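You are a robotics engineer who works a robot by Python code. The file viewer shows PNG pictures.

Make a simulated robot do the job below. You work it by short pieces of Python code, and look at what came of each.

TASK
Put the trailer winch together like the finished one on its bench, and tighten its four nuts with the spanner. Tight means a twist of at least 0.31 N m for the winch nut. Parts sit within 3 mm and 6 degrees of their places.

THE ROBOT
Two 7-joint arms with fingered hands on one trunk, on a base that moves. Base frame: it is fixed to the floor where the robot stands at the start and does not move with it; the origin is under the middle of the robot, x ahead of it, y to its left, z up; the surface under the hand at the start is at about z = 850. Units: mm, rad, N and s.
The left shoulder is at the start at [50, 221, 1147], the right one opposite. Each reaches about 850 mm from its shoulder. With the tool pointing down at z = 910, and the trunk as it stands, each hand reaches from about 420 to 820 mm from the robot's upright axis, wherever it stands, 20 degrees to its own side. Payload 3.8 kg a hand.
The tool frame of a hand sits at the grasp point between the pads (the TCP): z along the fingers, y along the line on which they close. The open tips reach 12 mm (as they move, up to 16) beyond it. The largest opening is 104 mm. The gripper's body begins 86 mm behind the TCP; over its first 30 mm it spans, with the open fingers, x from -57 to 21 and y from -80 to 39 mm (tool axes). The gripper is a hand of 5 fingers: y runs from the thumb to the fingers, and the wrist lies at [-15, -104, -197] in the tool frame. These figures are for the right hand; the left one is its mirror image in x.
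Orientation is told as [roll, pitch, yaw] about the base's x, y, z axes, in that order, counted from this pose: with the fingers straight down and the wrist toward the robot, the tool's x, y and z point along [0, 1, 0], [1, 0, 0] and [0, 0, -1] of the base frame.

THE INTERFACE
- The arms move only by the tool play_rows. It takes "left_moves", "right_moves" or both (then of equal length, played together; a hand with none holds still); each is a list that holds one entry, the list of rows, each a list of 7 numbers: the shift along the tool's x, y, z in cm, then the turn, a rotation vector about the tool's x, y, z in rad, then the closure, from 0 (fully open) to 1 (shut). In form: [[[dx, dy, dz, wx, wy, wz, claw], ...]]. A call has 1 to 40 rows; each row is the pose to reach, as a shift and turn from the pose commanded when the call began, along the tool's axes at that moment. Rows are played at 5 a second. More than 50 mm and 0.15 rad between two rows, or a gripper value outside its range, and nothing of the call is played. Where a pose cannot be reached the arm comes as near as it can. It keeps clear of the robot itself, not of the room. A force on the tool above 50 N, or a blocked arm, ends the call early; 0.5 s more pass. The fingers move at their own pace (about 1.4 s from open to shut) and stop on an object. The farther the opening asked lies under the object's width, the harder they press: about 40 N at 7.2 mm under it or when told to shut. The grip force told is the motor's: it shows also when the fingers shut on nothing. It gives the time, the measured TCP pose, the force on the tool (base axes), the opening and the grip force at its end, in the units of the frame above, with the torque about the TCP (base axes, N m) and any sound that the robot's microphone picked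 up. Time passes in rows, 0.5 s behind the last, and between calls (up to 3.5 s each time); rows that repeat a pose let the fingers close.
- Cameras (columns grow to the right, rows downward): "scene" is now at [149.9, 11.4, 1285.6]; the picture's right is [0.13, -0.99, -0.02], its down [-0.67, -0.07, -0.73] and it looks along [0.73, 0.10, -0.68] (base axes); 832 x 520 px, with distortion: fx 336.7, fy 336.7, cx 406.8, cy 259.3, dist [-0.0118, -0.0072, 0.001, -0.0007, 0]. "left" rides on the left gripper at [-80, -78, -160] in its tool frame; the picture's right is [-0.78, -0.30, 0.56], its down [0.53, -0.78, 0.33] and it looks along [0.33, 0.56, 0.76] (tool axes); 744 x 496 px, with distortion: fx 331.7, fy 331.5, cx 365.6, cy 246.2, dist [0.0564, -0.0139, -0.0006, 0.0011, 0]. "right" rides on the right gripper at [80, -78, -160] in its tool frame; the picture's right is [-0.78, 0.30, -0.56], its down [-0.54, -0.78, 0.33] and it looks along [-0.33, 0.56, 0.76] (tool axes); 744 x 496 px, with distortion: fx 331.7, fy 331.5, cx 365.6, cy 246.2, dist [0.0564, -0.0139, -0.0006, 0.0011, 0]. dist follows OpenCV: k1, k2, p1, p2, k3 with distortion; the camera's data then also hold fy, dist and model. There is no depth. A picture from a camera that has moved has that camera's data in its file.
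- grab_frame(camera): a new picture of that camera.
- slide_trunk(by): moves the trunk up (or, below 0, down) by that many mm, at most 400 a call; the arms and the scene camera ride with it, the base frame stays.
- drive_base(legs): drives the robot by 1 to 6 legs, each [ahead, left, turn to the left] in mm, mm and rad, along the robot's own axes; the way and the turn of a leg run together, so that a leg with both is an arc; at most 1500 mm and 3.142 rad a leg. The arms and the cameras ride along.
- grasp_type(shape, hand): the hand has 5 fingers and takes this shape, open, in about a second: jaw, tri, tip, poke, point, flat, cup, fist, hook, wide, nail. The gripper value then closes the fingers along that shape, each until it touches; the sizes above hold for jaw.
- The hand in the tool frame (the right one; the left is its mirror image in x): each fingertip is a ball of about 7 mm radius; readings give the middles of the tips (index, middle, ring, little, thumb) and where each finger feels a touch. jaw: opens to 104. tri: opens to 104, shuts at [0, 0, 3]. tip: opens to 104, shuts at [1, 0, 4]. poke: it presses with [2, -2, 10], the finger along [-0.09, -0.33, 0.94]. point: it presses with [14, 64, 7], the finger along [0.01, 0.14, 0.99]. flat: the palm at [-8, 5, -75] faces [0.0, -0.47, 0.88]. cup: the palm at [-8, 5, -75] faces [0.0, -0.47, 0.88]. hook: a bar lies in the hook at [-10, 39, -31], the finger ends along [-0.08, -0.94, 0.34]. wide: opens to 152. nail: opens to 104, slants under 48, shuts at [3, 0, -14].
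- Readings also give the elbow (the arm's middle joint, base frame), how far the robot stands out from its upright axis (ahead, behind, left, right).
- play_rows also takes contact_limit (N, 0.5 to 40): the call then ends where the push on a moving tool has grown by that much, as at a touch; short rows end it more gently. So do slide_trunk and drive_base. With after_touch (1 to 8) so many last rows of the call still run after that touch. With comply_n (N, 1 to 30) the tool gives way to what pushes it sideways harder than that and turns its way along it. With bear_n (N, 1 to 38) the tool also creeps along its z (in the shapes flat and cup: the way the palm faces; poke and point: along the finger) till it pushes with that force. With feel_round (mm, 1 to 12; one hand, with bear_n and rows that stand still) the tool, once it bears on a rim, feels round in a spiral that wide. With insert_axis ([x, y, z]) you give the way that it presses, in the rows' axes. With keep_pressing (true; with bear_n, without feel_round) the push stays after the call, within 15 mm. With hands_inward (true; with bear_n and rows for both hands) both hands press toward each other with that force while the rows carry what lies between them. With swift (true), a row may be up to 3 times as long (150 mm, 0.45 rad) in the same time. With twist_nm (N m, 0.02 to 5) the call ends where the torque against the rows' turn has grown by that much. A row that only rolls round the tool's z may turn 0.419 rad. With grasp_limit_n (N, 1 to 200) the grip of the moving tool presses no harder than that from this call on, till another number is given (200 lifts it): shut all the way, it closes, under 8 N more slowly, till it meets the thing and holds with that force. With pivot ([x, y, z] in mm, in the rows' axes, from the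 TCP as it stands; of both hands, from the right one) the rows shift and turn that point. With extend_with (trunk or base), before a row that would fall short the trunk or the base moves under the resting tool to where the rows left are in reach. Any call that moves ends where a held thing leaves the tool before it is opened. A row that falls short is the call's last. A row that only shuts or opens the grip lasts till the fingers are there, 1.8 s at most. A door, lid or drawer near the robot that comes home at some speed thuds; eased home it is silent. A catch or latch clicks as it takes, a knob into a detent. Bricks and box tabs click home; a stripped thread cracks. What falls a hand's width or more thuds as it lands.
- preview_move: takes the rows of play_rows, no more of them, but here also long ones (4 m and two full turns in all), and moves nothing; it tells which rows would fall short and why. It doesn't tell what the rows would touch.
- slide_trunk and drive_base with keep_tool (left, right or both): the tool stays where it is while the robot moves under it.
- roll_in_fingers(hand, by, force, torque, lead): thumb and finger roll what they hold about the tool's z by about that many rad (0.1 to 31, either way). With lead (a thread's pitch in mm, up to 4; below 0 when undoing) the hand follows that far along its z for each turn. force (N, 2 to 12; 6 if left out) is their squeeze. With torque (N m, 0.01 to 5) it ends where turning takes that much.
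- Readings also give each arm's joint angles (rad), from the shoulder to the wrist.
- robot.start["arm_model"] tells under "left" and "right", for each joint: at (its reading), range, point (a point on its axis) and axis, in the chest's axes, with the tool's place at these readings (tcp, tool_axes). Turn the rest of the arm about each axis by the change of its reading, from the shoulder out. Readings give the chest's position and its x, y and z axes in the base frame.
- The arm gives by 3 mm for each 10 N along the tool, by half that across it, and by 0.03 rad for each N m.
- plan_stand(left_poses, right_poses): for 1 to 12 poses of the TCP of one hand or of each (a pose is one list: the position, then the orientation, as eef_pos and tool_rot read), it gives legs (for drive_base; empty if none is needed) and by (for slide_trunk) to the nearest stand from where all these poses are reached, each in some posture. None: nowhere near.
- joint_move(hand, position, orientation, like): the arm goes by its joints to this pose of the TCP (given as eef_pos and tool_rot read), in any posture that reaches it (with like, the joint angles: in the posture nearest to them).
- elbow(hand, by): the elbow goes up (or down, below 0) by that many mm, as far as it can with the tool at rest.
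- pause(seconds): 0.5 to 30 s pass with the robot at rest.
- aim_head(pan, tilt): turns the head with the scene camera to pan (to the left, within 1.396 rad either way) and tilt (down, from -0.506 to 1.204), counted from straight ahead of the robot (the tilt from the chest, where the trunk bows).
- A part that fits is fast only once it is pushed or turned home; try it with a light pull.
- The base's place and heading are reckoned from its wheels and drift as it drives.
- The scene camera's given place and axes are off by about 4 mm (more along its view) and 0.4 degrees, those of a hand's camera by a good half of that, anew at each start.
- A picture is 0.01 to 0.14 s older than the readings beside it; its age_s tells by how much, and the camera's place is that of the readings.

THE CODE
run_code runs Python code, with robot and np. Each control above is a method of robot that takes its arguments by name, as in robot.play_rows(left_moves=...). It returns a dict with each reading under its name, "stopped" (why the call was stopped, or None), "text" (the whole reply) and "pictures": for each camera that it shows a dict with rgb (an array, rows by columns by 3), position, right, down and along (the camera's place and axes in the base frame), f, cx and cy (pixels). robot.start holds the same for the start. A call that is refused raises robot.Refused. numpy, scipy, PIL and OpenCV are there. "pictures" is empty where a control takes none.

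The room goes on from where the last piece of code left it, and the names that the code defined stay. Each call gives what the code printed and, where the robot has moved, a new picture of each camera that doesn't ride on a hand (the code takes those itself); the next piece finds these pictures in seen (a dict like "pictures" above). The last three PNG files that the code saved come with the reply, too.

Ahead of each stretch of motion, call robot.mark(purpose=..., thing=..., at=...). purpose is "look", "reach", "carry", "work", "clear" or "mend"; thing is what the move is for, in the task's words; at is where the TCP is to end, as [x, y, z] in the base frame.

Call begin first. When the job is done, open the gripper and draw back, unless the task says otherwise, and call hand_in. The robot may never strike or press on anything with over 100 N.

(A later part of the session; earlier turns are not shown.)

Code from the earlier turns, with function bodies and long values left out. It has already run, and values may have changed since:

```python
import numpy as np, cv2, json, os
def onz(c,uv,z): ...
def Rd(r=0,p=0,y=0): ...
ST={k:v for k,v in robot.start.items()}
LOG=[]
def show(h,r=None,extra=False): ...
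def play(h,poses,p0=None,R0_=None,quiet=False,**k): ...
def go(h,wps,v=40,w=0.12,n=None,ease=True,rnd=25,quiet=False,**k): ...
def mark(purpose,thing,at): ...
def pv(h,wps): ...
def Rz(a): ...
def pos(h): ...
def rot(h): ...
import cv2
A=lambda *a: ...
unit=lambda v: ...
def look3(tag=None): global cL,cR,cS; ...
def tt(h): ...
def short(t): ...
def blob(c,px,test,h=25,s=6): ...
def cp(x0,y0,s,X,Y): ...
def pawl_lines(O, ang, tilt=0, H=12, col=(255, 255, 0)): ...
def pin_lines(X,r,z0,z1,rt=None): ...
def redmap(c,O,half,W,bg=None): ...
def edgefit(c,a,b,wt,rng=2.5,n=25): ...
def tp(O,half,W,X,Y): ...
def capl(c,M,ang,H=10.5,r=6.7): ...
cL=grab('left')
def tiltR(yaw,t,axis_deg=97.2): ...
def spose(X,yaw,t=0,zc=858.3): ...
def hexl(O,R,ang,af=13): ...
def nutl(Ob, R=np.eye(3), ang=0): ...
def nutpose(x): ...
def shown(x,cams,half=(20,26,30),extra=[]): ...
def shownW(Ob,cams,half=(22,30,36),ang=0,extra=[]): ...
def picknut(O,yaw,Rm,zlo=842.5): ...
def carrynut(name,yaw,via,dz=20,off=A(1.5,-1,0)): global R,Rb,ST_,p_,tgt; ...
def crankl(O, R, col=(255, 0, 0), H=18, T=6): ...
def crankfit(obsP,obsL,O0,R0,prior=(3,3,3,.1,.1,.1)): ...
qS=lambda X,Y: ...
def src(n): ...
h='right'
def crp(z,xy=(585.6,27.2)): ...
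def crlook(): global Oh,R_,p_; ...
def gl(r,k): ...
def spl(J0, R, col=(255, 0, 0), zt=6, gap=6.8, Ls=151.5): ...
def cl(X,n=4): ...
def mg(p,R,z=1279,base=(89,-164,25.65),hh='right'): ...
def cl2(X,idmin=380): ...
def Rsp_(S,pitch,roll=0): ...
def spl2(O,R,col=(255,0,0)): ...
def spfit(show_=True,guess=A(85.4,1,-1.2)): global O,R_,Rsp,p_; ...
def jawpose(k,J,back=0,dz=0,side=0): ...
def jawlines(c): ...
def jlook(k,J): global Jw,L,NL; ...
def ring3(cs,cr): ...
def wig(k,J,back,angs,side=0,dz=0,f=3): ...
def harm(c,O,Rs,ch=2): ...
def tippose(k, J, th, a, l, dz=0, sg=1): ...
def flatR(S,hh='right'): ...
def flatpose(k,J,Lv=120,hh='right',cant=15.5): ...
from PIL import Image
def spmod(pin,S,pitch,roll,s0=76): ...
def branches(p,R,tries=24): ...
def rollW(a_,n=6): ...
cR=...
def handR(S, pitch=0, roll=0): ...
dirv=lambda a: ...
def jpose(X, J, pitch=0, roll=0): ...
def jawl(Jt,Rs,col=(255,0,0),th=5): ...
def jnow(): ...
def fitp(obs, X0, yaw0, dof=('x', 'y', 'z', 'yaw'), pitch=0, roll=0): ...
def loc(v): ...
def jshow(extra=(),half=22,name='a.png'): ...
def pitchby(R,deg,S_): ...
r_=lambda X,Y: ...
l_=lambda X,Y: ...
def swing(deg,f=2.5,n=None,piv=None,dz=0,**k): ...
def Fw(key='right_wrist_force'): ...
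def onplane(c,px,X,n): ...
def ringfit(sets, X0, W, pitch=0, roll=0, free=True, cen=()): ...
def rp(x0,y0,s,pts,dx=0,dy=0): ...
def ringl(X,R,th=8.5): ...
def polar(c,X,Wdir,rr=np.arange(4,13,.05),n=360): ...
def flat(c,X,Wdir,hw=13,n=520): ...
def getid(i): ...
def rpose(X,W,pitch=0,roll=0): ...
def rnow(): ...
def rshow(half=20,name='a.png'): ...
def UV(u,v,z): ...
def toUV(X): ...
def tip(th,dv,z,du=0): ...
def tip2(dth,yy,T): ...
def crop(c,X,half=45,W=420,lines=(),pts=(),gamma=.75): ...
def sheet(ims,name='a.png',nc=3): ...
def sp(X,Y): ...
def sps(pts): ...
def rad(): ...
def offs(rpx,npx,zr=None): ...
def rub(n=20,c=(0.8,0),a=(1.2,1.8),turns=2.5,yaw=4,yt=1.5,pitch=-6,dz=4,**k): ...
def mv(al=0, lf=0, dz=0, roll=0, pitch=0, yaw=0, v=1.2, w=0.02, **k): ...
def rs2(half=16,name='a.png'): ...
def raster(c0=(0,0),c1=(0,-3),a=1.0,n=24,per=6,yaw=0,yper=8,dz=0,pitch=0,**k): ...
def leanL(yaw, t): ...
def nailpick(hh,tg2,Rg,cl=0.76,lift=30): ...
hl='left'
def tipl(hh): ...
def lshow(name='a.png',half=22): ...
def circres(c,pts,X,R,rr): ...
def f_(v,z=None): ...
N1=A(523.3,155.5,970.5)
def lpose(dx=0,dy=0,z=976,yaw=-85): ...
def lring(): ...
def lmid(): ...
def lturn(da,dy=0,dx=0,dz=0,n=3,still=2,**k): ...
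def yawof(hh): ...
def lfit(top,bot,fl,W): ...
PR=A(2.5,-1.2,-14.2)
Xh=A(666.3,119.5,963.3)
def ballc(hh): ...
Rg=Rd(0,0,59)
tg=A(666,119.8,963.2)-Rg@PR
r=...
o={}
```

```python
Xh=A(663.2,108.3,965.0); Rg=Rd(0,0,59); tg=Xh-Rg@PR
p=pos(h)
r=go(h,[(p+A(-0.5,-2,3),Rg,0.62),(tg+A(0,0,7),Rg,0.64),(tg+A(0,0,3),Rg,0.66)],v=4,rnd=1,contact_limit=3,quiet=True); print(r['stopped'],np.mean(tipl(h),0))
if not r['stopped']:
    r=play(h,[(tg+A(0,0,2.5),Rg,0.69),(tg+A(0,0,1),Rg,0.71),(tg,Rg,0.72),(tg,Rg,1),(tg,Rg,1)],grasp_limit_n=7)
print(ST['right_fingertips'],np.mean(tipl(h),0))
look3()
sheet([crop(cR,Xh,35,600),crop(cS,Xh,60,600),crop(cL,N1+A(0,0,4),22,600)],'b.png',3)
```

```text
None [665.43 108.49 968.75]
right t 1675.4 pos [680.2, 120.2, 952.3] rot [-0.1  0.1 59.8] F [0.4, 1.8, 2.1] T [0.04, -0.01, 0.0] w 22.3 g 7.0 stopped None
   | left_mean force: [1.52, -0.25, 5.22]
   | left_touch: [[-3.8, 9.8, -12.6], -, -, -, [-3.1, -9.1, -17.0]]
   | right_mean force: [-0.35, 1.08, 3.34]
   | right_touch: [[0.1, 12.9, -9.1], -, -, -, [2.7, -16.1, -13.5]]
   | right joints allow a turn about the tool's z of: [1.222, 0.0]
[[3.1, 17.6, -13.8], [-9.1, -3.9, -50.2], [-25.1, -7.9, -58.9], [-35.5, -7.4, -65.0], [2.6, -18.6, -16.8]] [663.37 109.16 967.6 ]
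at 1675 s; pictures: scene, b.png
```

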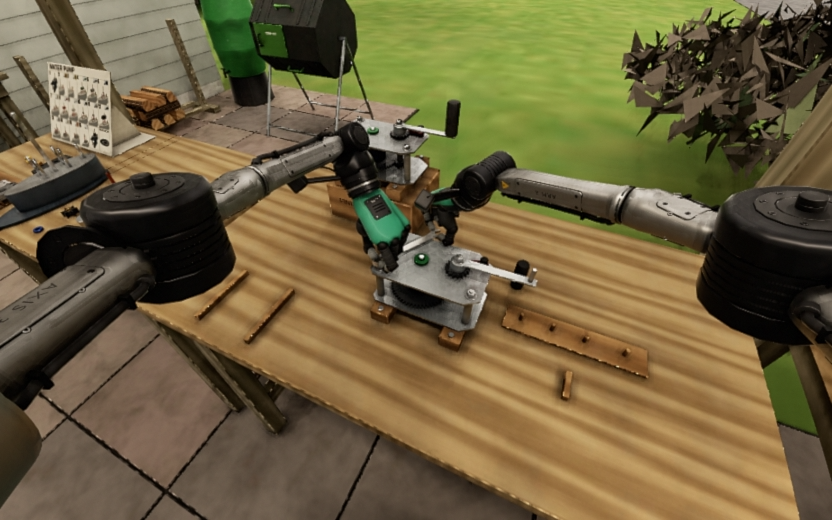

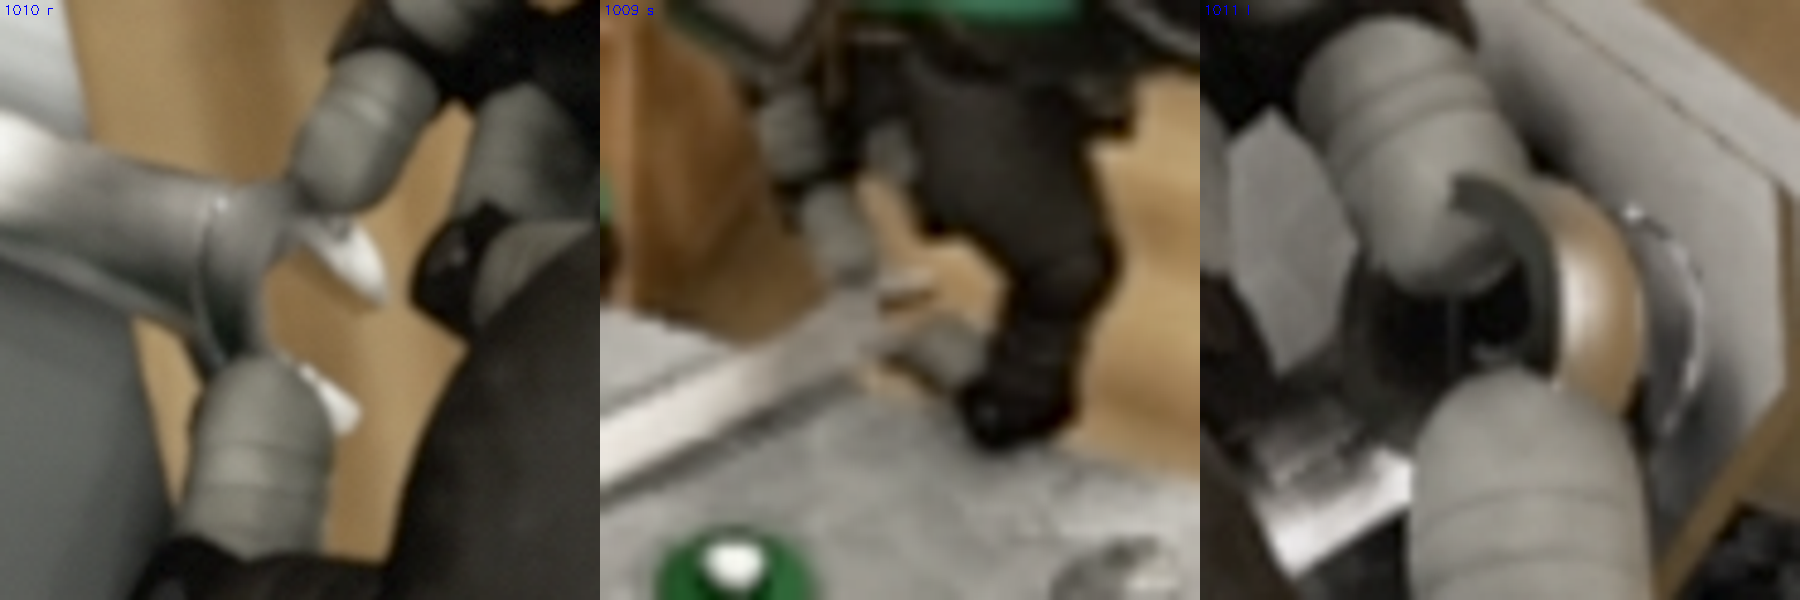

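```python
show(hl); print(ST['left_fingertips'],ST['left_touch'],lmid()-N1)
for l in LOG[-6:]: print(l['time'],l['left_gripper_width'],l['left_gripper_force'],l['left_fingertips'][0],l['left_fingertips'][4],l.get('left_touch'),l['left_wrist_force'],l['left_eef_pos'])
look3()
sheet([crop(cL,N1+A(0,0,4),22,900,gamma=.55),crop(cS,N1+A(0,0,4),40,900)],'b.png',2)
```

```text
left t 1675.4 pos [540.9, 165.3, 961.4] rot [  -0.3    0.3 -109.1] F [-0.4, -1.0, 3.2] T [0.0, 0.03, 0.05] w 11.9 g 8.5 stopped None
   | left_mean force: [1.52, -0.25, 5.22]
   | left_touch: [[-3.8, 9.8, -12.6], -, -, -, [-3.1, -9.1, -17.0]]
   | right_mean force: [-0.35, 1.08, 3.34]
   | right_touch: [[0.1, 12.9, -9.1], -, -, -, [2.7, -16.1, -13.5]]
   | right joints allow a turn about the tool's z of: [1.222, 0.0]
[[-3.4, 11.5, -16.5], [9.3, -2.3, -58.4], [24.9, -3.4, -64.5], [37.5, -6.1, -70.0], [-3.1, -11.5, -16.2]] [[-3.8, 9.8, -12.6], None, None, None, [-3.1, -9.1, -17.0]] [1.12 0.64 7.27]
1667.2 15.6 8.7 [-2.6, 15.2, -13.8] [-2.8, -13.9, -16.6] [[-3.5, 10.7, -11.5], None, None, None, [-2.9, -7.7, -16.0]] [0.3, -2.6, 2.7] [541.0, 165.3, 958.5]
1668.2 15.2 8.4 [-2.6, 15.2, -13.8] [-2.8, -13.9, -16.6] [[-2.0, 9.0, -10.6], None, None, None, [-3.1, -7.8, -15.3]] [-0.2, -4.0, 2.4] [540.5, 167.0, 958.8]
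1670.1 15.2 7.8 [-2.6, 15.2, -13.8] [-1.4, -13.4, -15.8] [[-3.3, 10.2, -11.7], None, None, None, [-3.0, -9.5, -15.9]] [1.2, -3.8, 2.5] [540.2, 166.7, 958.6]
1671.9 14.4 7.9 [-2.9, 14.5, -14.5] [-1.7, -15.3, -16.7] [[-2.9, 10.5, -11.8], None, None, None, [-2.0, -8.8, -16.7]] [0.2, -2.5, -0.8] [539.2, 164.5, 958.6]
1673.6 14.3 8.1 [-2.9, 14.5, -14.5] [-1.8, -15.2, -15.3] [[-3.0, 10.1, -10.9], None, None, None, [-1.3, -9.1, -16.3]] [-1.2, -2.1, 1.2] [539.3, 164.5, 958.5]
1675.4 11.9 8.5 [-3.4, 11.5, -16.5] [-3.1, -11.5, -16.2] [[-3.8, 9.8, -12.6], None, None, None, [-3.1, -9.1, -17.0]] [-0.4, -1.0, 3.2] [540.9, 165.3, 961.4]
at 1675 s; pictures: b.png
```

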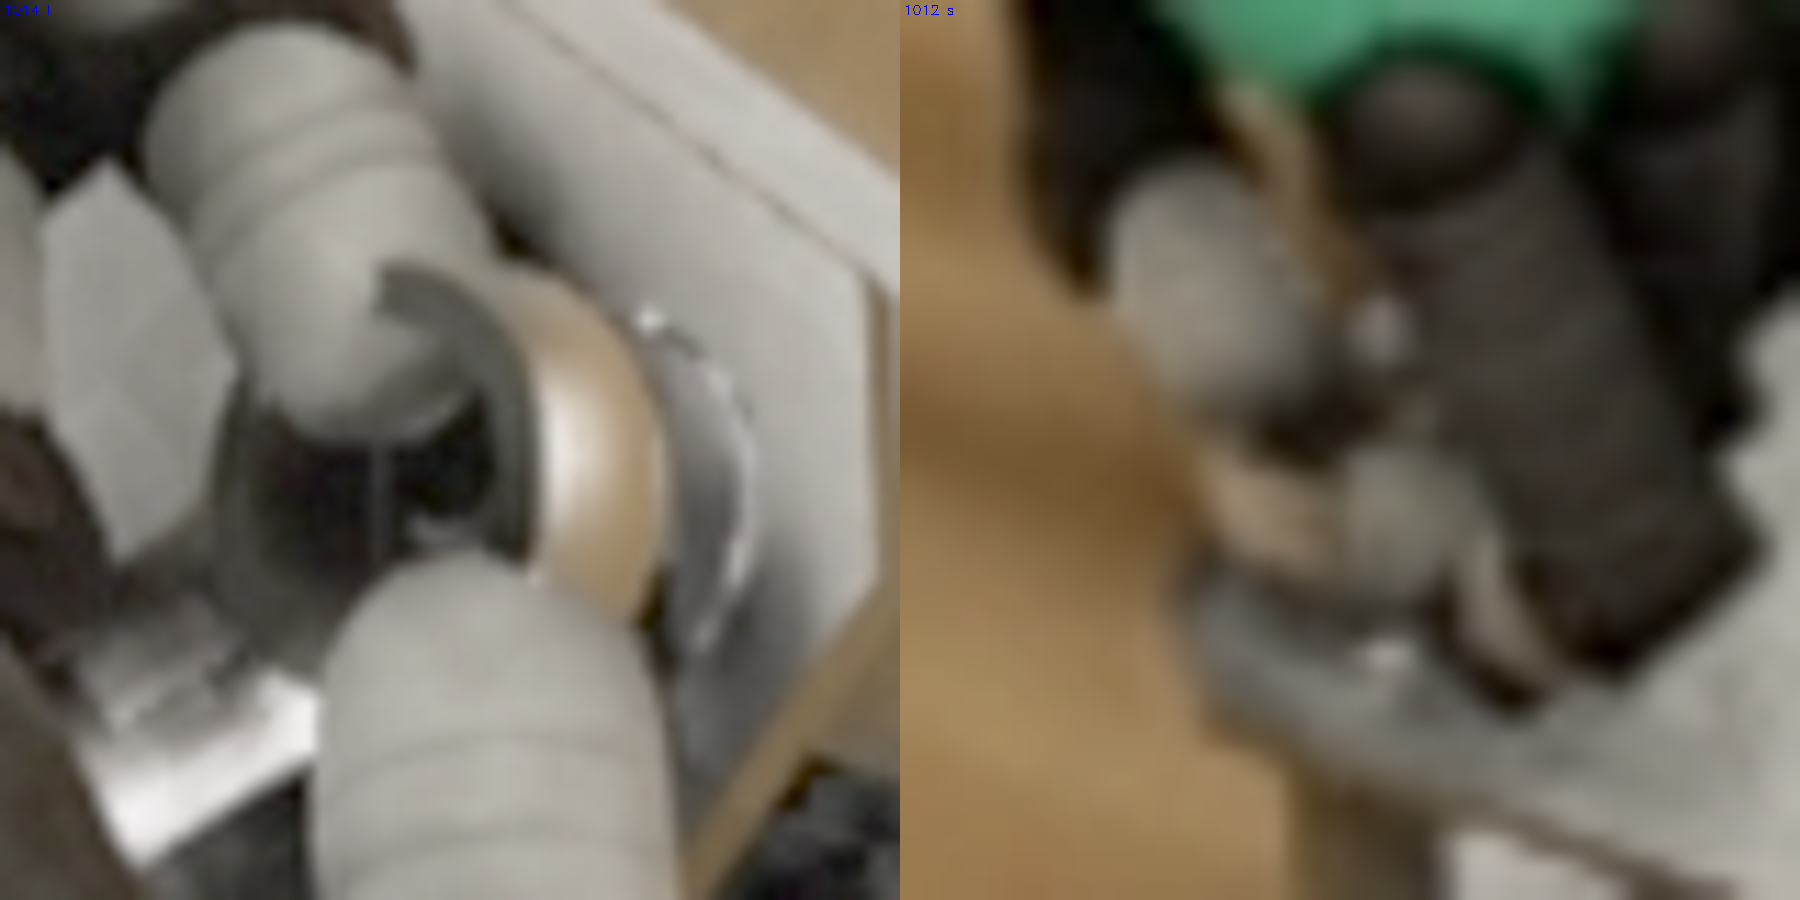

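```python
p=pos(h); Rg=Rd(0,0,59)
r=play(h,[(p,Rg,0.73),(p+A(0,0,-1.5),Rg,0.73),(p+A(0,0,-3.5),Rg,0.73),(p+A(0,0,-4.8),Rg,0.73),(p+A(0,0,-4.8),Rg,1),(p+A(0,0,-4.8),Rg,1)],grasp_limit_n=6)
print(ST['right_fingertips'],np.mean(tipl(h),0))
p=pos(hl); R=rot(hl)
r=play(hl,[(p+A(0,0,0.5),R,0.75),(p+A(0,0,1),R,0.74),(p+A(0,0,1),R,0.74)])
look3()
sheet([crop(cR,Xh,35,600),crop(cS,N1,40,600),crop(cL,N1+A(0,0,4),22,600)],'b.png',3)
```

```text
right t 1677.1 pos [679.2, 122.4, 949.8] rot [-0.1  0.3 60.1] F [-3.1, 4.1, 10.0] T [-0.33, 0.1, 0.15] w 25.8 g 0.0 stopped None
   | left_mean force: [6.63, -0.71, 6.69]
   | right_mean force: [-2.05, 3.74, 10.2]
   | right joints allow a turn about the tool's z of: [1.396, 0.0]
[[1.8, 23.9, -13.9], [-8.7, -4.5, -47.2], [-24.8, -8.7, -55.0], [-36.9, -9.6, -62.0], [1.2, -16.2, -15.3]] [665.8  114.45 964.37]
left t 1679.4 pos [538.6, 166.1, 959.3] rot [   0.     0.3 -109. ] F [-0.1, -0.2, 0.9] T [0.0, 0.04, -0.01] w 27.3 g 0.1 stopped None
   | right_touch: [[1.9, 11.7, -10.1], -, -, -, -]
   | left joints allow a turn about the tool's z of: [0.0, -3.84]
at 1679 s; pictures: scene, b.png
```

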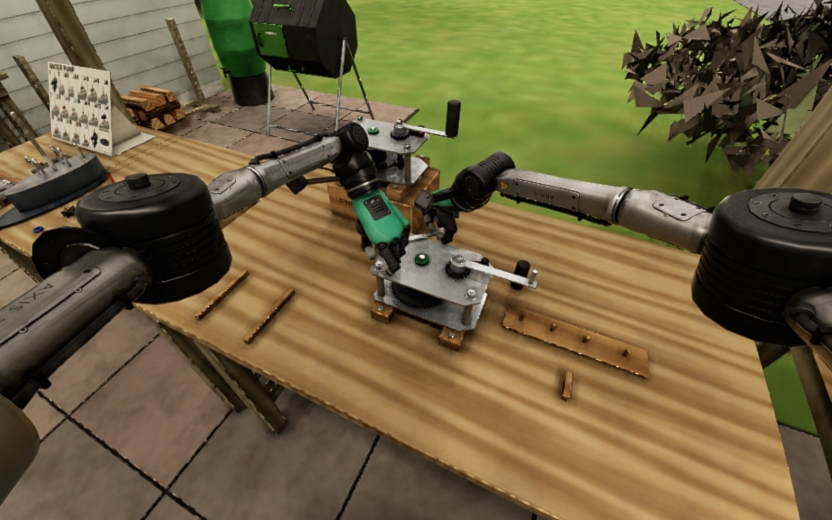

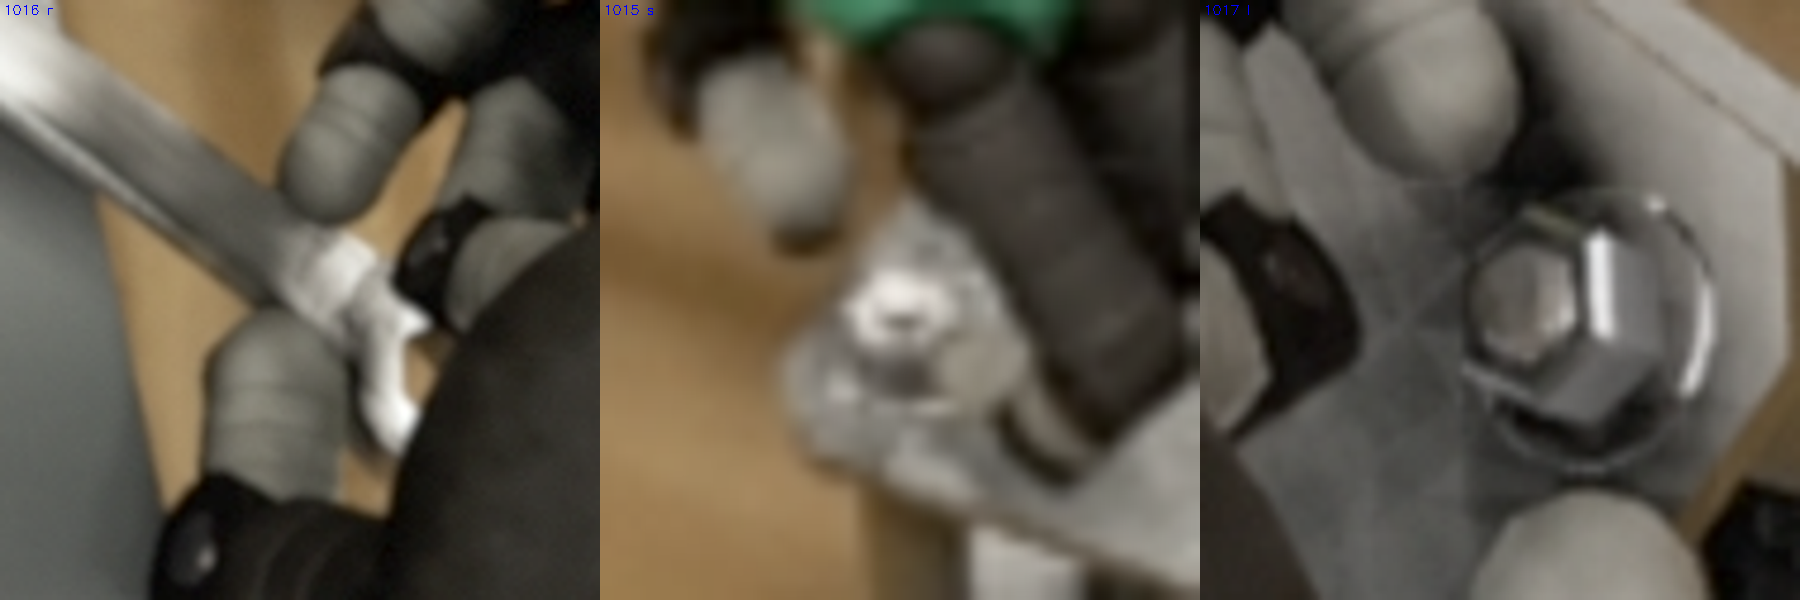

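```python
show(h); print(ST['right_fingertips'],tipl(h))
Xc=A(610,135,965)
sheet([crop(cR,Xc,110,800),crop(cS,Xc,110,800),crop(cL,Xc,110,800)],'b.png',3)
```

```text
right t 1679.4 pos [681.3, 120.8, 948.8] rot [-0.1  0.4 59.8] F [2.7, 2.7, 6.9] T [-0.15, 0.24, -0.02] w 14.2 g 0.0 stopped None
   | right_touch: [[1.9, 11.7, -10.1], -, -, -, -]
   | left joints allow a turn about the tool's z of: [0.0, -3.84]
[[3.2, 14.8, -12.8], [-8.2, -2.7, -46.8], [-24.9, -7.3, -54.8], [-37.2, -7.7, -61.0], [2.8, -12.3, -15.2]] [array([672.1 , 123.08, 961.49]), array([658.47,  99.67, 964.08])]
at 1679 s; pictures: none, as the robot has not moved
```

View b.png

```text
The path b.png is not an absolute path, it should start with `/`. Maybe you meant /b.png?
```

```python
look3()
sheet([crop(cR,Xc,110,800),crop(cS,Xc,110,800)],'a.png',2)
Image.fromarray(cv2.resize(cL['rgb'],None,fx=2,fy=2)).save('l.png')
```

```text
at 1679 s; pictures: a.png, l.png
```

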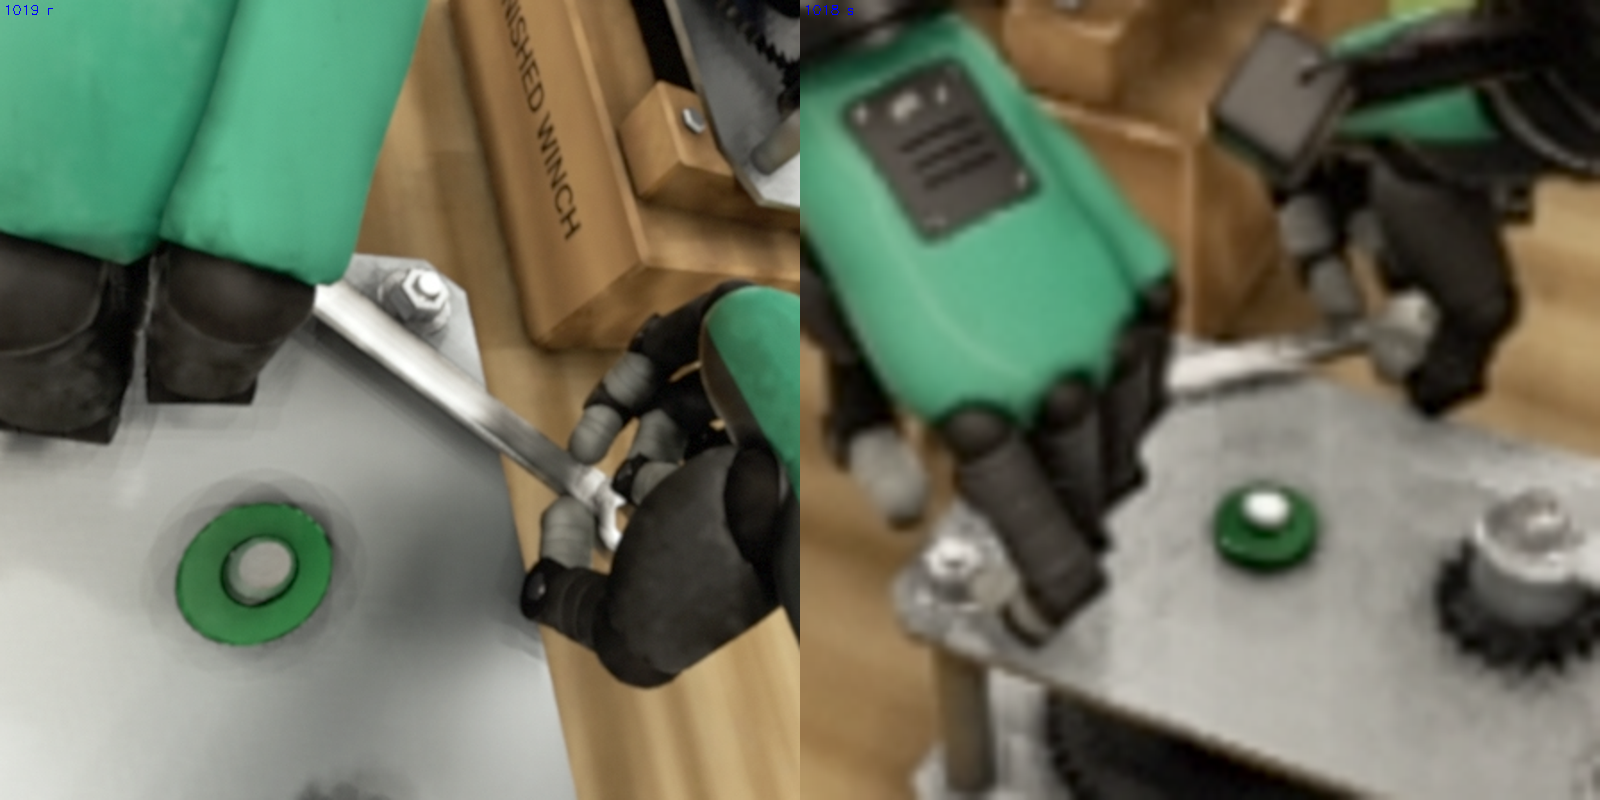

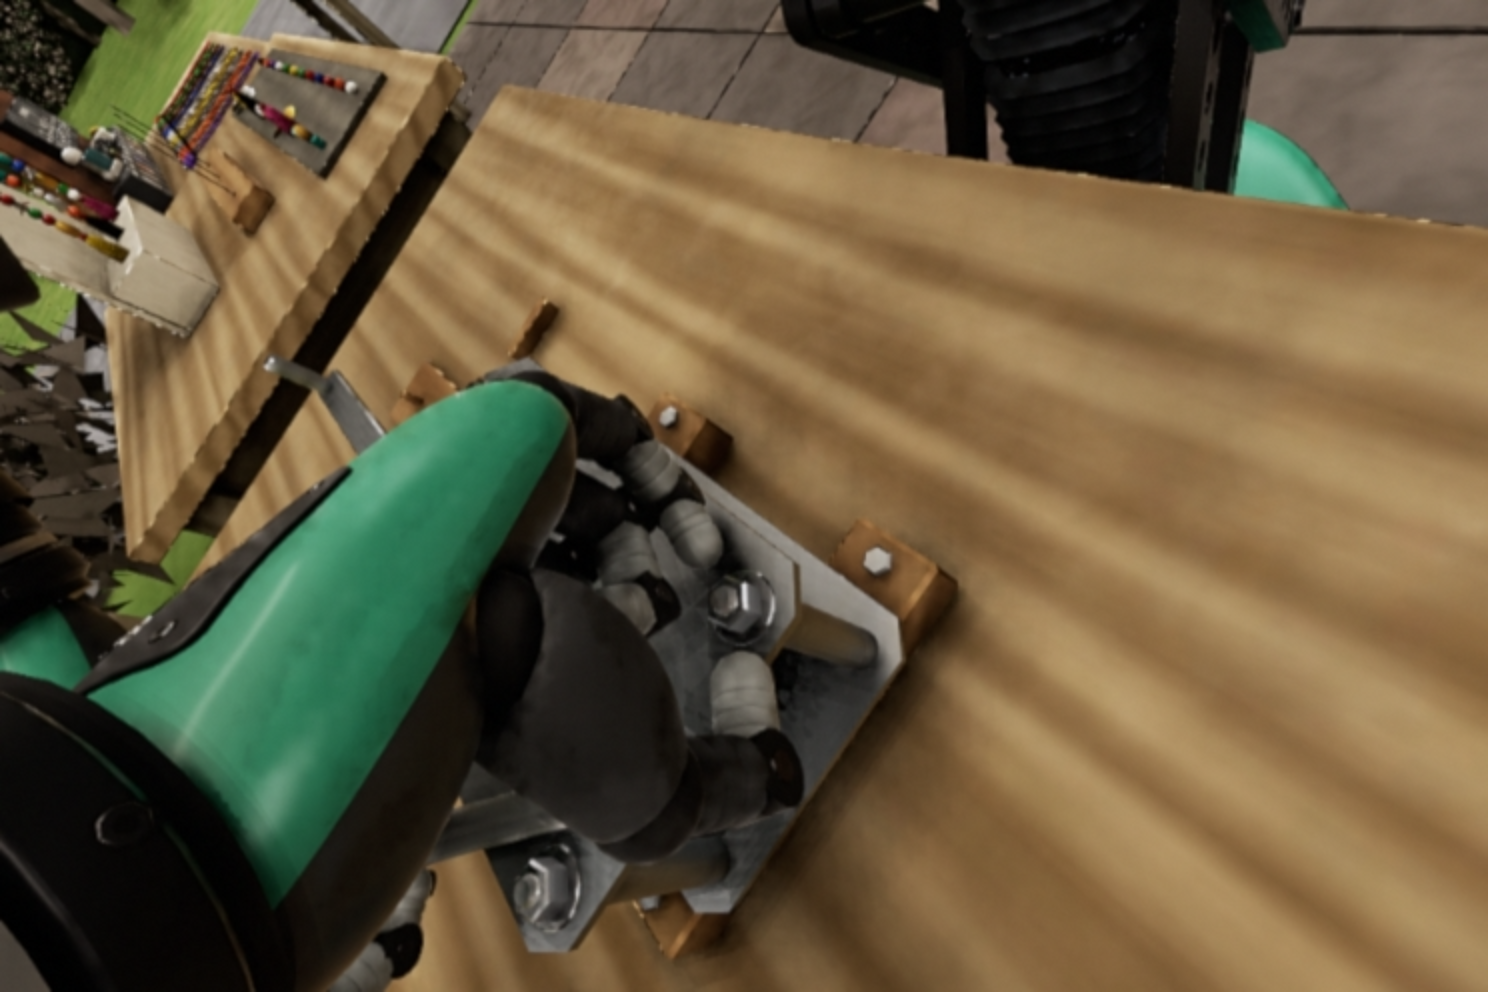

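```python
print(len(LOG))
for i,l in enumerate(LOG):
    for hh in ('left','right'):
        t=l.get(hh+'_touch')
        if t and t[0] and t[4] and l.get(hh+'_shape') in('nail','tip') and 700<l['time']<1330:
            d=np.linalg.norm(A(*t[0])-A(*t[4])); f=l[hh+'_fingertips']
            if d<23 and l[hh+'_gripper_force']>2: print(i,l['time'],hh[0],l[hh+'_shape'],np.round(l[hh+'_eef_pos']).astype(int),round(np.degrees(l[hh+'_tool_rot'][2])),'w',l[hh+'_gripper_width'],'g',l[hh+'_gripper_force'],'sep %.1f'%d,'balls %.1f'%np.linalg.norm(A(*f[0])-A(*f[4])),t[0][2],t[4][2])
```

```text
587
329 857.0 r nail [ 398 -171  844] 109 w 12.3 g 7.3 sep 19.8 balls 27.7 -9.7 -13.3
330 861.3 r nail [ 640    0 1001] 28 w 12.1 g 6.7 sep 18.4 balls 28.2 -12.4 -13.2
331 864.2 r nail [637  -2 954] 27 w 12.2 g 7.2 sep 18.3 balls 28.2 -11.8 -13.6
332 865.4 r nail [639  -4 954] 16 w 12.2 g 6.4 sep 19.0 balls 28.2 -12.2 -13.9
336 875.7 r nail [ 480 -229  843] 79 w 11.0 g 7.2 sep 16.3 balls 25.0 -12.5 -14.9
337 879.5 r nail [637  -5 997] 21 w 10.4 g 7.1 sep 15.0 balls 25.0 -14.7 -15.6
338 882.2 r nail [638  -3 964] 21 w 10.5 g 6.7 sep 15.0 balls 23.8 -13.6 -15.4
340 887.0 r nail [639  -2 958] 21 w 8.2 g 5.2 sep 10.4 balls 19.6 -9.8 -8.6
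345 900.7 l nail [377  58 844] -4 w 14.3 g 10.6 sep 19.2 balls 29.7 -9.9 -11.7
346 905.1 l nail [373  66 844] -82 w 14.1 g 10.1 sep 19.5 balls 29.7 -10.0 -12.6
347 907.2 l nail [392  78 850] -82 w 13.3 g 10.6 sep 19.5 balls 30.3 -9.7 -12.0
348 913.0 l nail [509  91 850] -83 w 13.7 g 9.8 sep 18.9 balls 29.2 -11.7 -12.1
349 915.7 l nail [535  76 860] -78 w 13.6 g 9.9 sep 18.8 balls 28.8 -12.0 -12.2
350 919.0 l nail [363  54 846] -83 w 13.6 g 9.7 sep 18.3 balls 28.8 -10.8 -11.5
354 927.9 r nail [ 618 -200  850] 61 w 8.7 g 7.6 sep 15.8 balls 25.8 -8.5 -7.8
357 932.2 r nail [ 614 -200  845] 61 w 10.8 g 2.7 sep 13.5 balls 24.7 -11.7 -14.4
358 932.9 r nail [ 614 -200  845] 61 w 10.7 g 3.8 sep 14.0 balls 24.7 -13.1 -13.8
359 937.6 r nail [632 176 995] 56 w 8.2 g 3.1 sep 13.5 balls 22.8 -6.8 -8.5
360 939.9 r nail [634 176 971] 56 w 8.5 g 3.0 sep 13.4 balls 22.9 -8.1 -8.1
361 941.0 r nail [634 176 968] 55 w 8.6 g 3.0 sep 13.8 balls 22.5 -7.4 -7.2
373 1068.6 r nail [ 537 -347  845] 96 w 9.9 g 5.2 sep 15.8 balls 24.7 -11.7 -13.2
374 1073.6 r nail [536 163 994] 61 w 10.2 g 5.0 sep 14.4 balls 25.5 -11.9 -12.1
375 1076.0 r nail [538 166 967] 61 w 10.2 g 5.1 sep 15.1 balls 25.1 -14.3 -12.8
376 1078.0 r nail [538 165 961] 61 w 10.2 g 4.9 sep 12.7 balls 24.6 -13.4 -13.8
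381 1140.0 r nail [ 457 -460  844] 61 w 10.5 g 5.5 sep 15.4 balls 25.3 -11.6 -13.5
382 1144.6 r nail [570 -11 994] 46 w 9.2 g 4.9 sep 15.6 balls 25.3 -12.5 -13.1
383 1146.8 r nail [566 -11 983] 1 w 7.2 g 5.1 sep 12.6 balls 22.9 -8.0 -6.8
384 1149.1 r nail [566 -16 968] 1 w 6.5 g 4.7 sep 14.4 balls 21.4 -6.6 -8.0
406 1245.5 r nail [692 118 845] 70 w 10.4 g 2.7 sep 15.0 balls 26.3 -13.1 -12.2
412 1256.8 r nail [740 117 843] 70 w 14.3 g 3.5 sep 21.1 balls 29.4 -7.9 -9.9
417 1265.7 r nail [731 121 843] 65 w 15.9 g 5.0 sep 21.8 balls 31.1 -7.2 -7.5
418 1268.0 r nail [731 121 921] 65 w 14.8 g 2.7 sep 21.0 balls 30.4 -8.7 -8.4
419 1269.7 r nail [ 733  120 1015] 65 w 14.8 g 2.9 sep 21.9 balls 30.4 -7.0 -8.0
420 1271.9 r nail [ 603   36 1009] 46 w 13.9 g 2.7 sep 20.1 balls 30.4 -6.9 -6.5
421 1273.8 r nail [605  36 998] 46 w 14.0 g 3.2 sep 20.2 balls 30.4 -6.7 -8.2
422 1276.1 r nail [604  34 992] 46 w 13.4 g 4.2 sep 20.7 balls 30.4 -8.3 -6.3
at 1679 s; pictures: none, as the robot has not moved
```

```python
a_=onz(*sp(340,303),966); b_=onz(*sp(560,473),964); e_=onz(*sp(592,493),964)
d=unit(a_-b_); print(a_,b_,e_,np.degrees(np.arctan2(d[1],d[0])))
Xring=e_+d*137; print('ring',Xring,toUV(Xring),'CoM',e_+d*59,toUV(e_+d*59))
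print(tipl(hl))
```

```text
[595.18 160.91 966.  ] [658.14 115.21 964.  ] [669.05 108.75 964.  ] 144.02595330583367
ring [558.21 189.2  967.52] [ -7.2  93.3 967.5] CoM [621.31 143.4  965.52] [ 49.6  40.  965.5]
[array([515.8 , 136.53, 973.19]), array([529.45, 175.62, 974.3 ])]
at 1679 s; pictures: none, as the robot has not moved
```

```python
p=pos(h); Rg=Rd(0,0,59)
mark('mend','spanner',p+A(0,0,45))
r=play(h,[(p+A(0,0,1),Rg,0.74),(p+A(0,0,3),Rg,0.70),(p+A(0,0,6),Rg,0.68),(p+A(0,0,14),Rg,0.68),(p+A(0,0,30),Rg,0.7),(p+A(0,0,42),Rg,0.74),(p+A(0,0,45),Rg,0.76)])
def feel(yw,z=969.6):
    R=Rd(0,0,yw); tg=A(N1[0],N1[1],z)-R@A(-3,-0.6,-15)
    r=go(hl,[(tg,R,0.8)],v=3,w=0.12,quiet=True)
    r=play(hl,[(tg,R,1)]*5,grasp_limit_n=4,quiet=True)
    t=ST['left_touch']; f=ST['left_fingertips']
    print('axis',round(yawof(hl)+180,1),'w',ST['left_gripper_width'],'g',ST['left_gripper_force'],t[0],t[4],f[0],f[4],np.round(lmid()-N1,1),ST['left_mean force'])
mark('look','winch nut',N1)
feel(-98.6)
look3(); sheet([crop(cL,N1,22,700),crop(cR,Xc,110,700)],'a.png',2)
```

```text
right t 1681.3 pos [681.7, 120.7, 990.6] rot [ 0.3 -0.7 60. ] F [0.4, -0.6, 0.2] T [0.01, -0.07, -0.03] w 25.3 g 0.1 stopped None
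   | right joints allow a turn about the tool's z of: [1.396, 0.0]
axis 81.1 w 12.4 g 3.4 [-1.6, 8.5, -7.9] [-1.8, -9.0, -9.2] [-2.8, 13.7, -14.3] [-3.4, -14.4, -15.3] [-1.  -2.3 -0.1] [1.01, -1.97, 4.22]
at 1684 s; pictures: scene, a.png
```

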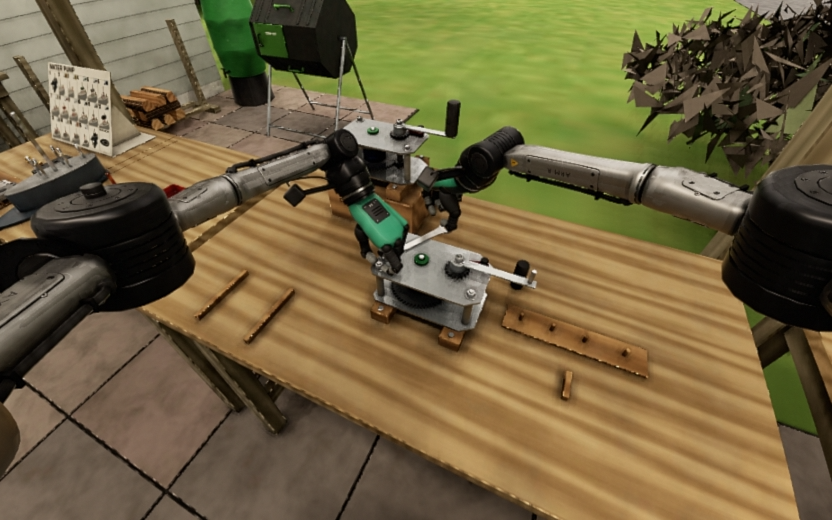

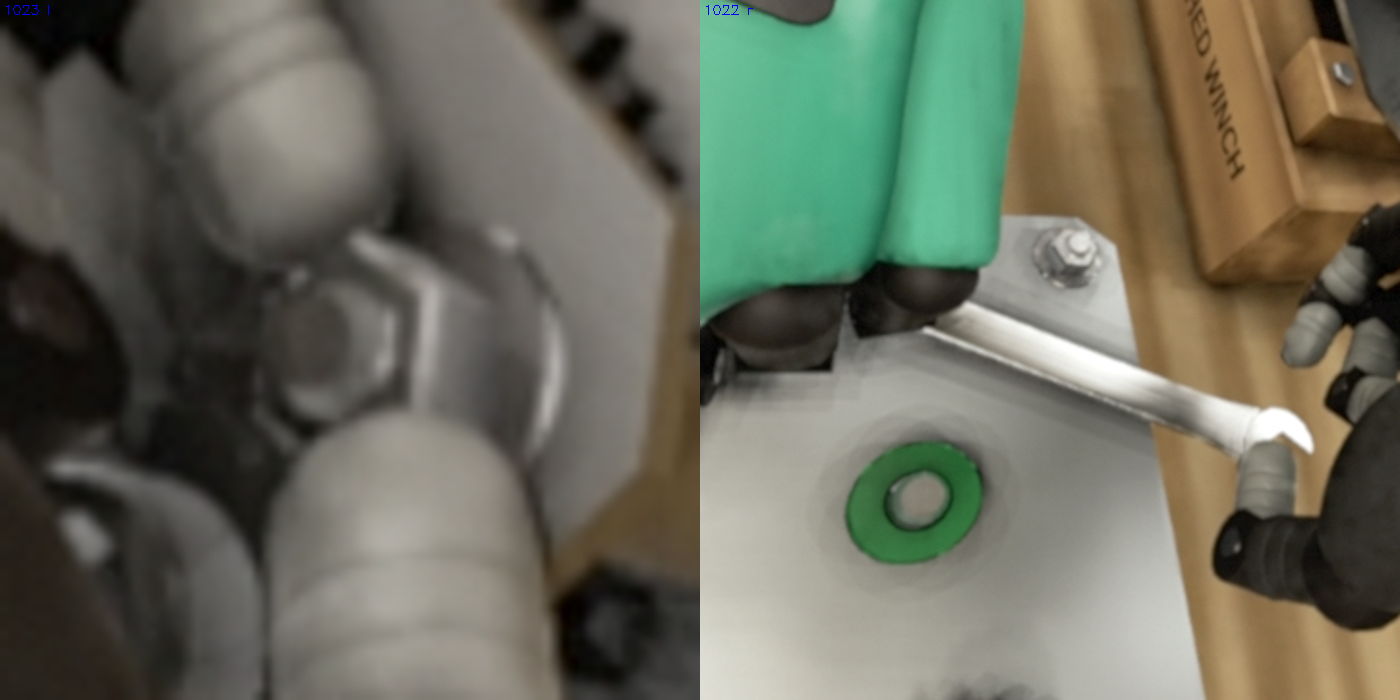

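```python
def rd():
    t=ST['left_touch']; f=ST['left_fingertips']
    print('axis',round(yawof(hl)+180,1),'w',ST['left_gripper_width'],'g',ST['left_gripper_force'],t[0],t[4],f[0],f[4],np.round(lmid()-N1,1),ST['left_mean force'])
p=pos(hl); R=rot(hl)
r=play(hl,[(p+A(0.3,-0.3,1.0),R,1),(p+A(0.3,-0.5,1.6),R,1)]+[(p+A(0.3,-0.5,1.6),R,1)]*4,quiet=True); rd()
look3(); sheet([crop(cL,N1,22,700),crop(cS,N1,60,700)],'a.png',2)
```

```text
axis 81.1 w 11.8 g 4.1 [-2.9, 7.5, -9.6] [-2.9, -8.1, -8.4] [-3.4, 12.1, -13.6] [-2.8, -13.3, -14.9] [-1.3 -2.  -0.6] [-0.28, -2.49, 1.67]
at 1685 s; pictures: scene, a.png
```

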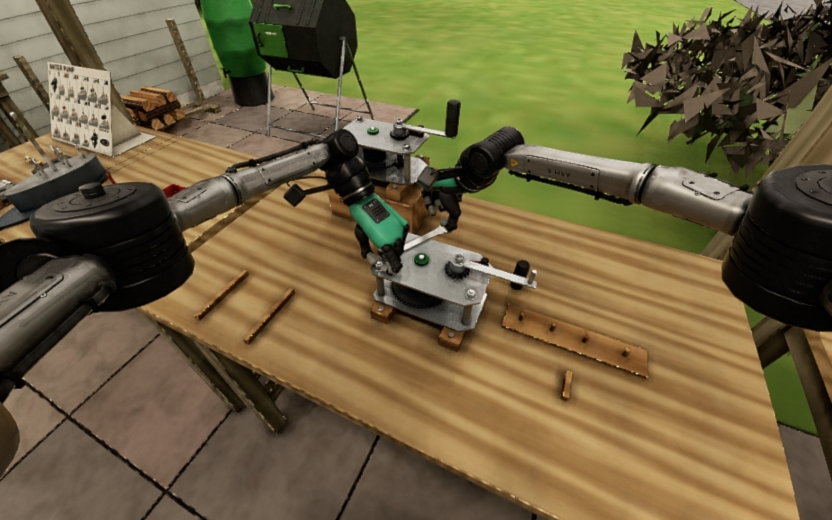

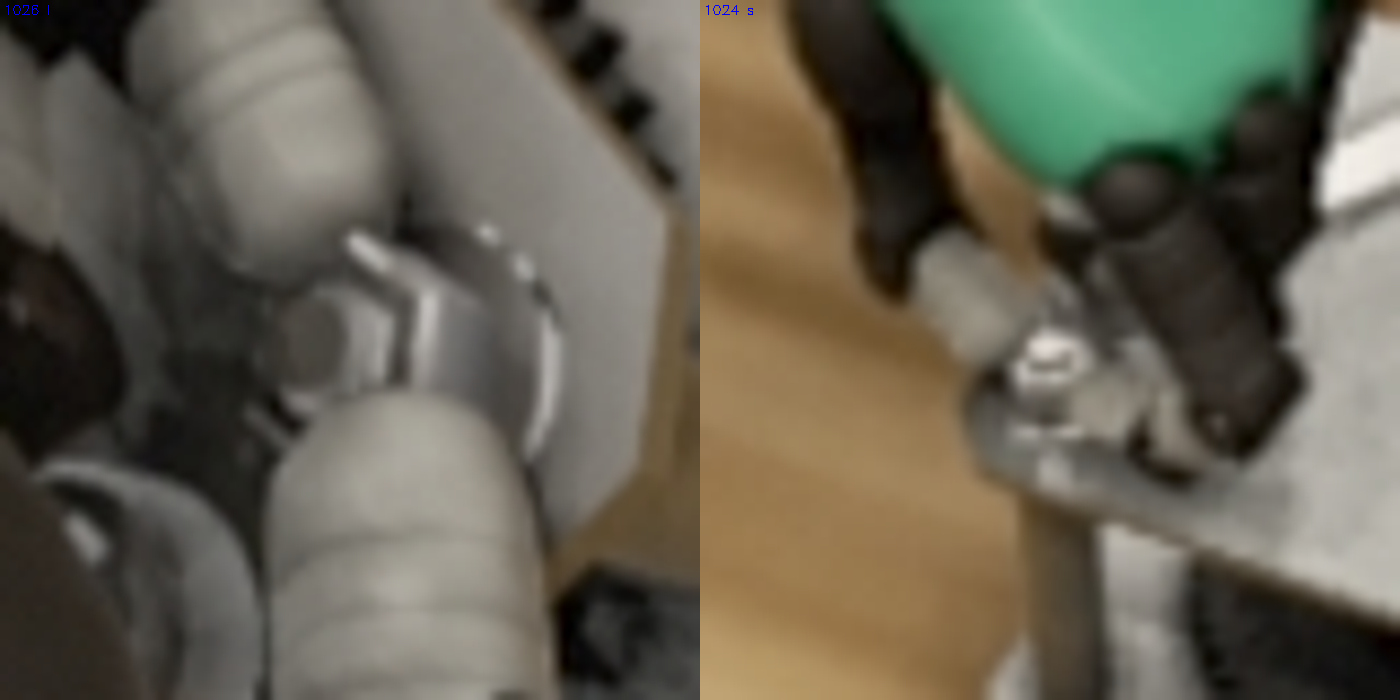

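```python
p=pos(hl); R=rot(hl)
r=play(hl,[(p+A(0,-0.3,1.2),R,1),(p+A(0,-0.6,2.2),R,1)]+[(p+A(0,-0.6,2.2),R,1)]*4,quiet=True); rd()
m=lmid(); R2=Rd(0,0,-68.6); tg=m-R2@A(-3,-0.6,-14.5)
p=pos(hl)
r=go(hl,[(p,R,0.82),(tg,R2,0.8)],w=0.12,n=6,quiet=True)
r=play(hl,[(tg,R2,1)]*6,grasp_limit_n=4,quiet=True); rd()
r=play(hl,[(tg,R2,1)]*3,quiet=True); rd()
look3(); sheet([crop(cL,N1,22,700),crop(cS,N1,60,700)],'a.png',2)
```

```text
axis 81.1 w 10.1 g 4.5 [-3.2, 7.0, -11.1] [-1.8, -8.5, -8.0] [-3.2, 11.7, -13.8] [-2.8, -13.3, -14.9] [-1.1 -1.9 -0. ] [-1.49, -2.29, -1.41]
axis 111.3 w 9.9 g 3.4 [-2.9, 5.6, -11.6] [-1.9, -7.7, -15.1] [-3.4, 11.4, -14.1] [-1.5, -13.3, -16.0] [-1.2 -1.4  0.2] [0.01, 0.47, 0.58]
axis 111.3 w 9.5 g 4.2 [-2.6, 5.9, -11.0] [-1.9, -7.7, -15.5] [-3.4, 11.4, -14.1] [-2.1, -14.3, -14.9] [-1.7 -1.  -0.2] [-0.3, 0.7, 1.64]
at 1691 s; pictures: scene, a.png
```

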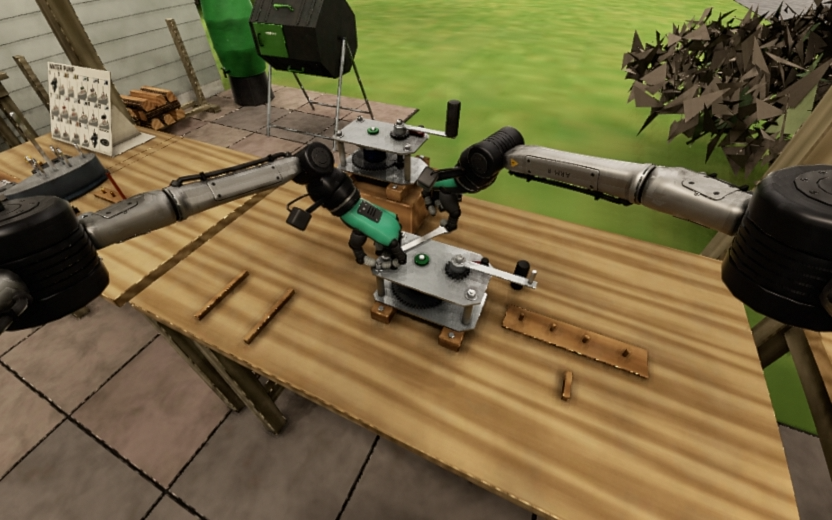

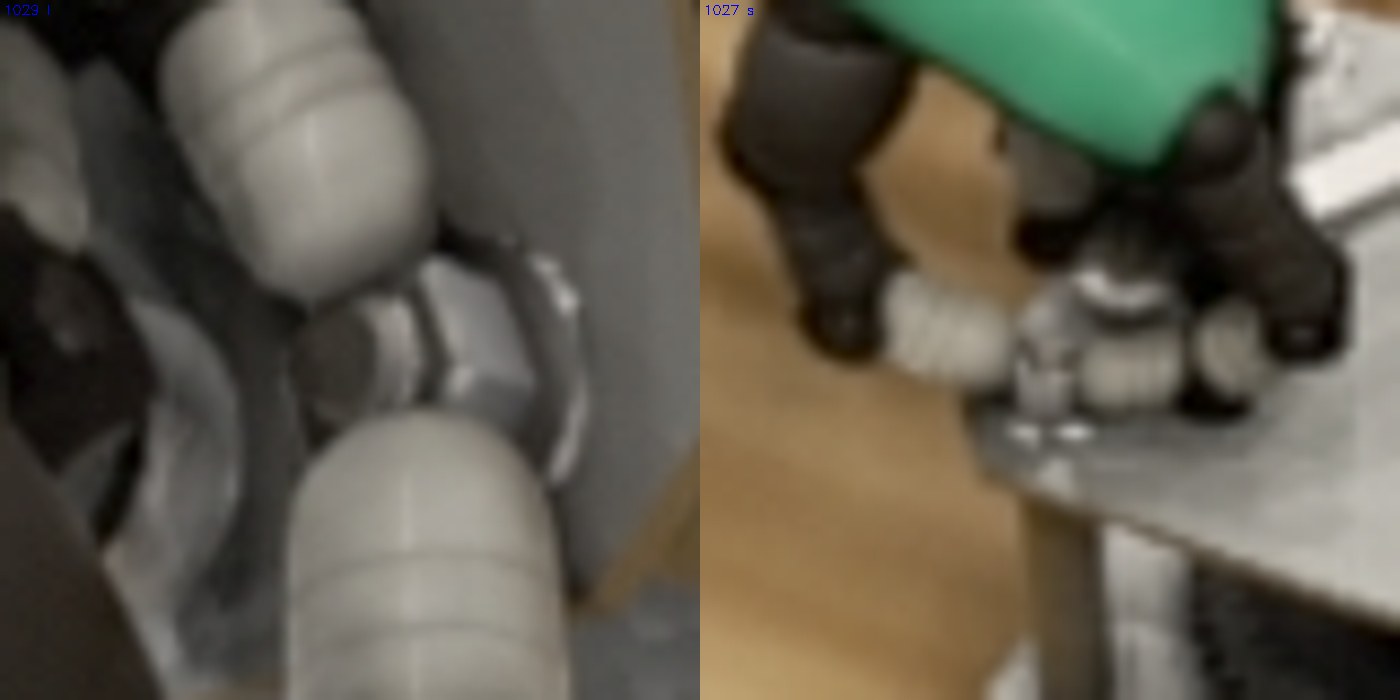

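```python
for da in (-10,-10,-10):
    p=pos(hl); R=rot(hl); c=lmid(); rows=[]
    for i in range(2):
        f=(i+1)/2; Z=Rz(np.radians(da*f)); q=c+Z@(p-c); q[2]+= f*(971.2-c[2]); rows.append((q,Z@R,1))
    r=play(hl,rows+[rows[-1]]*3,quiet=True); rd(); print('   T',ST['left_wrist_torque'])
look3(); sheet([crop(cL,N1,22,700),crop(cS,N1,60,700)],'a.png',2)
```

```text
axis 101.5 w 9.2 g 4.0 [-5.3, 5.9, -13.3] [-2.0, -7.3, -12.6] [-3.4, 11.4, -14.1] [-2.5, -13.2, -14.9] [-1.3 -1.2 -0. ] [-0.26, 1.25, 0.94]
   T [0.0, 0.03, 0.03]
axis 91.6 w 10.0 g 4.6 [-4.0, 5.7, -11.3] [-1.9, -7.9, -12.7] [-3.4, 11.4, -14.1] [-4.2, -13.4, -14.7] [-1.  -0.4  0.9] [-0.89, 0.44, -0.25]
   T [0.02, -0.03, 0.04]
axis 81.4 w 10.8 g 4.1 [-2.4, 5.7, -11.0] [-3.3, -8.6, -12.5] [-3.4, 11.4, -14.1] [-3.3, -13.9, -15.5] [-0.7 -0.   1.5] [-1.58, 0.67, 0.94]
   T [-0.01, -0.01, 0.02]
at 1694 s; pictures: scene, a.png
```

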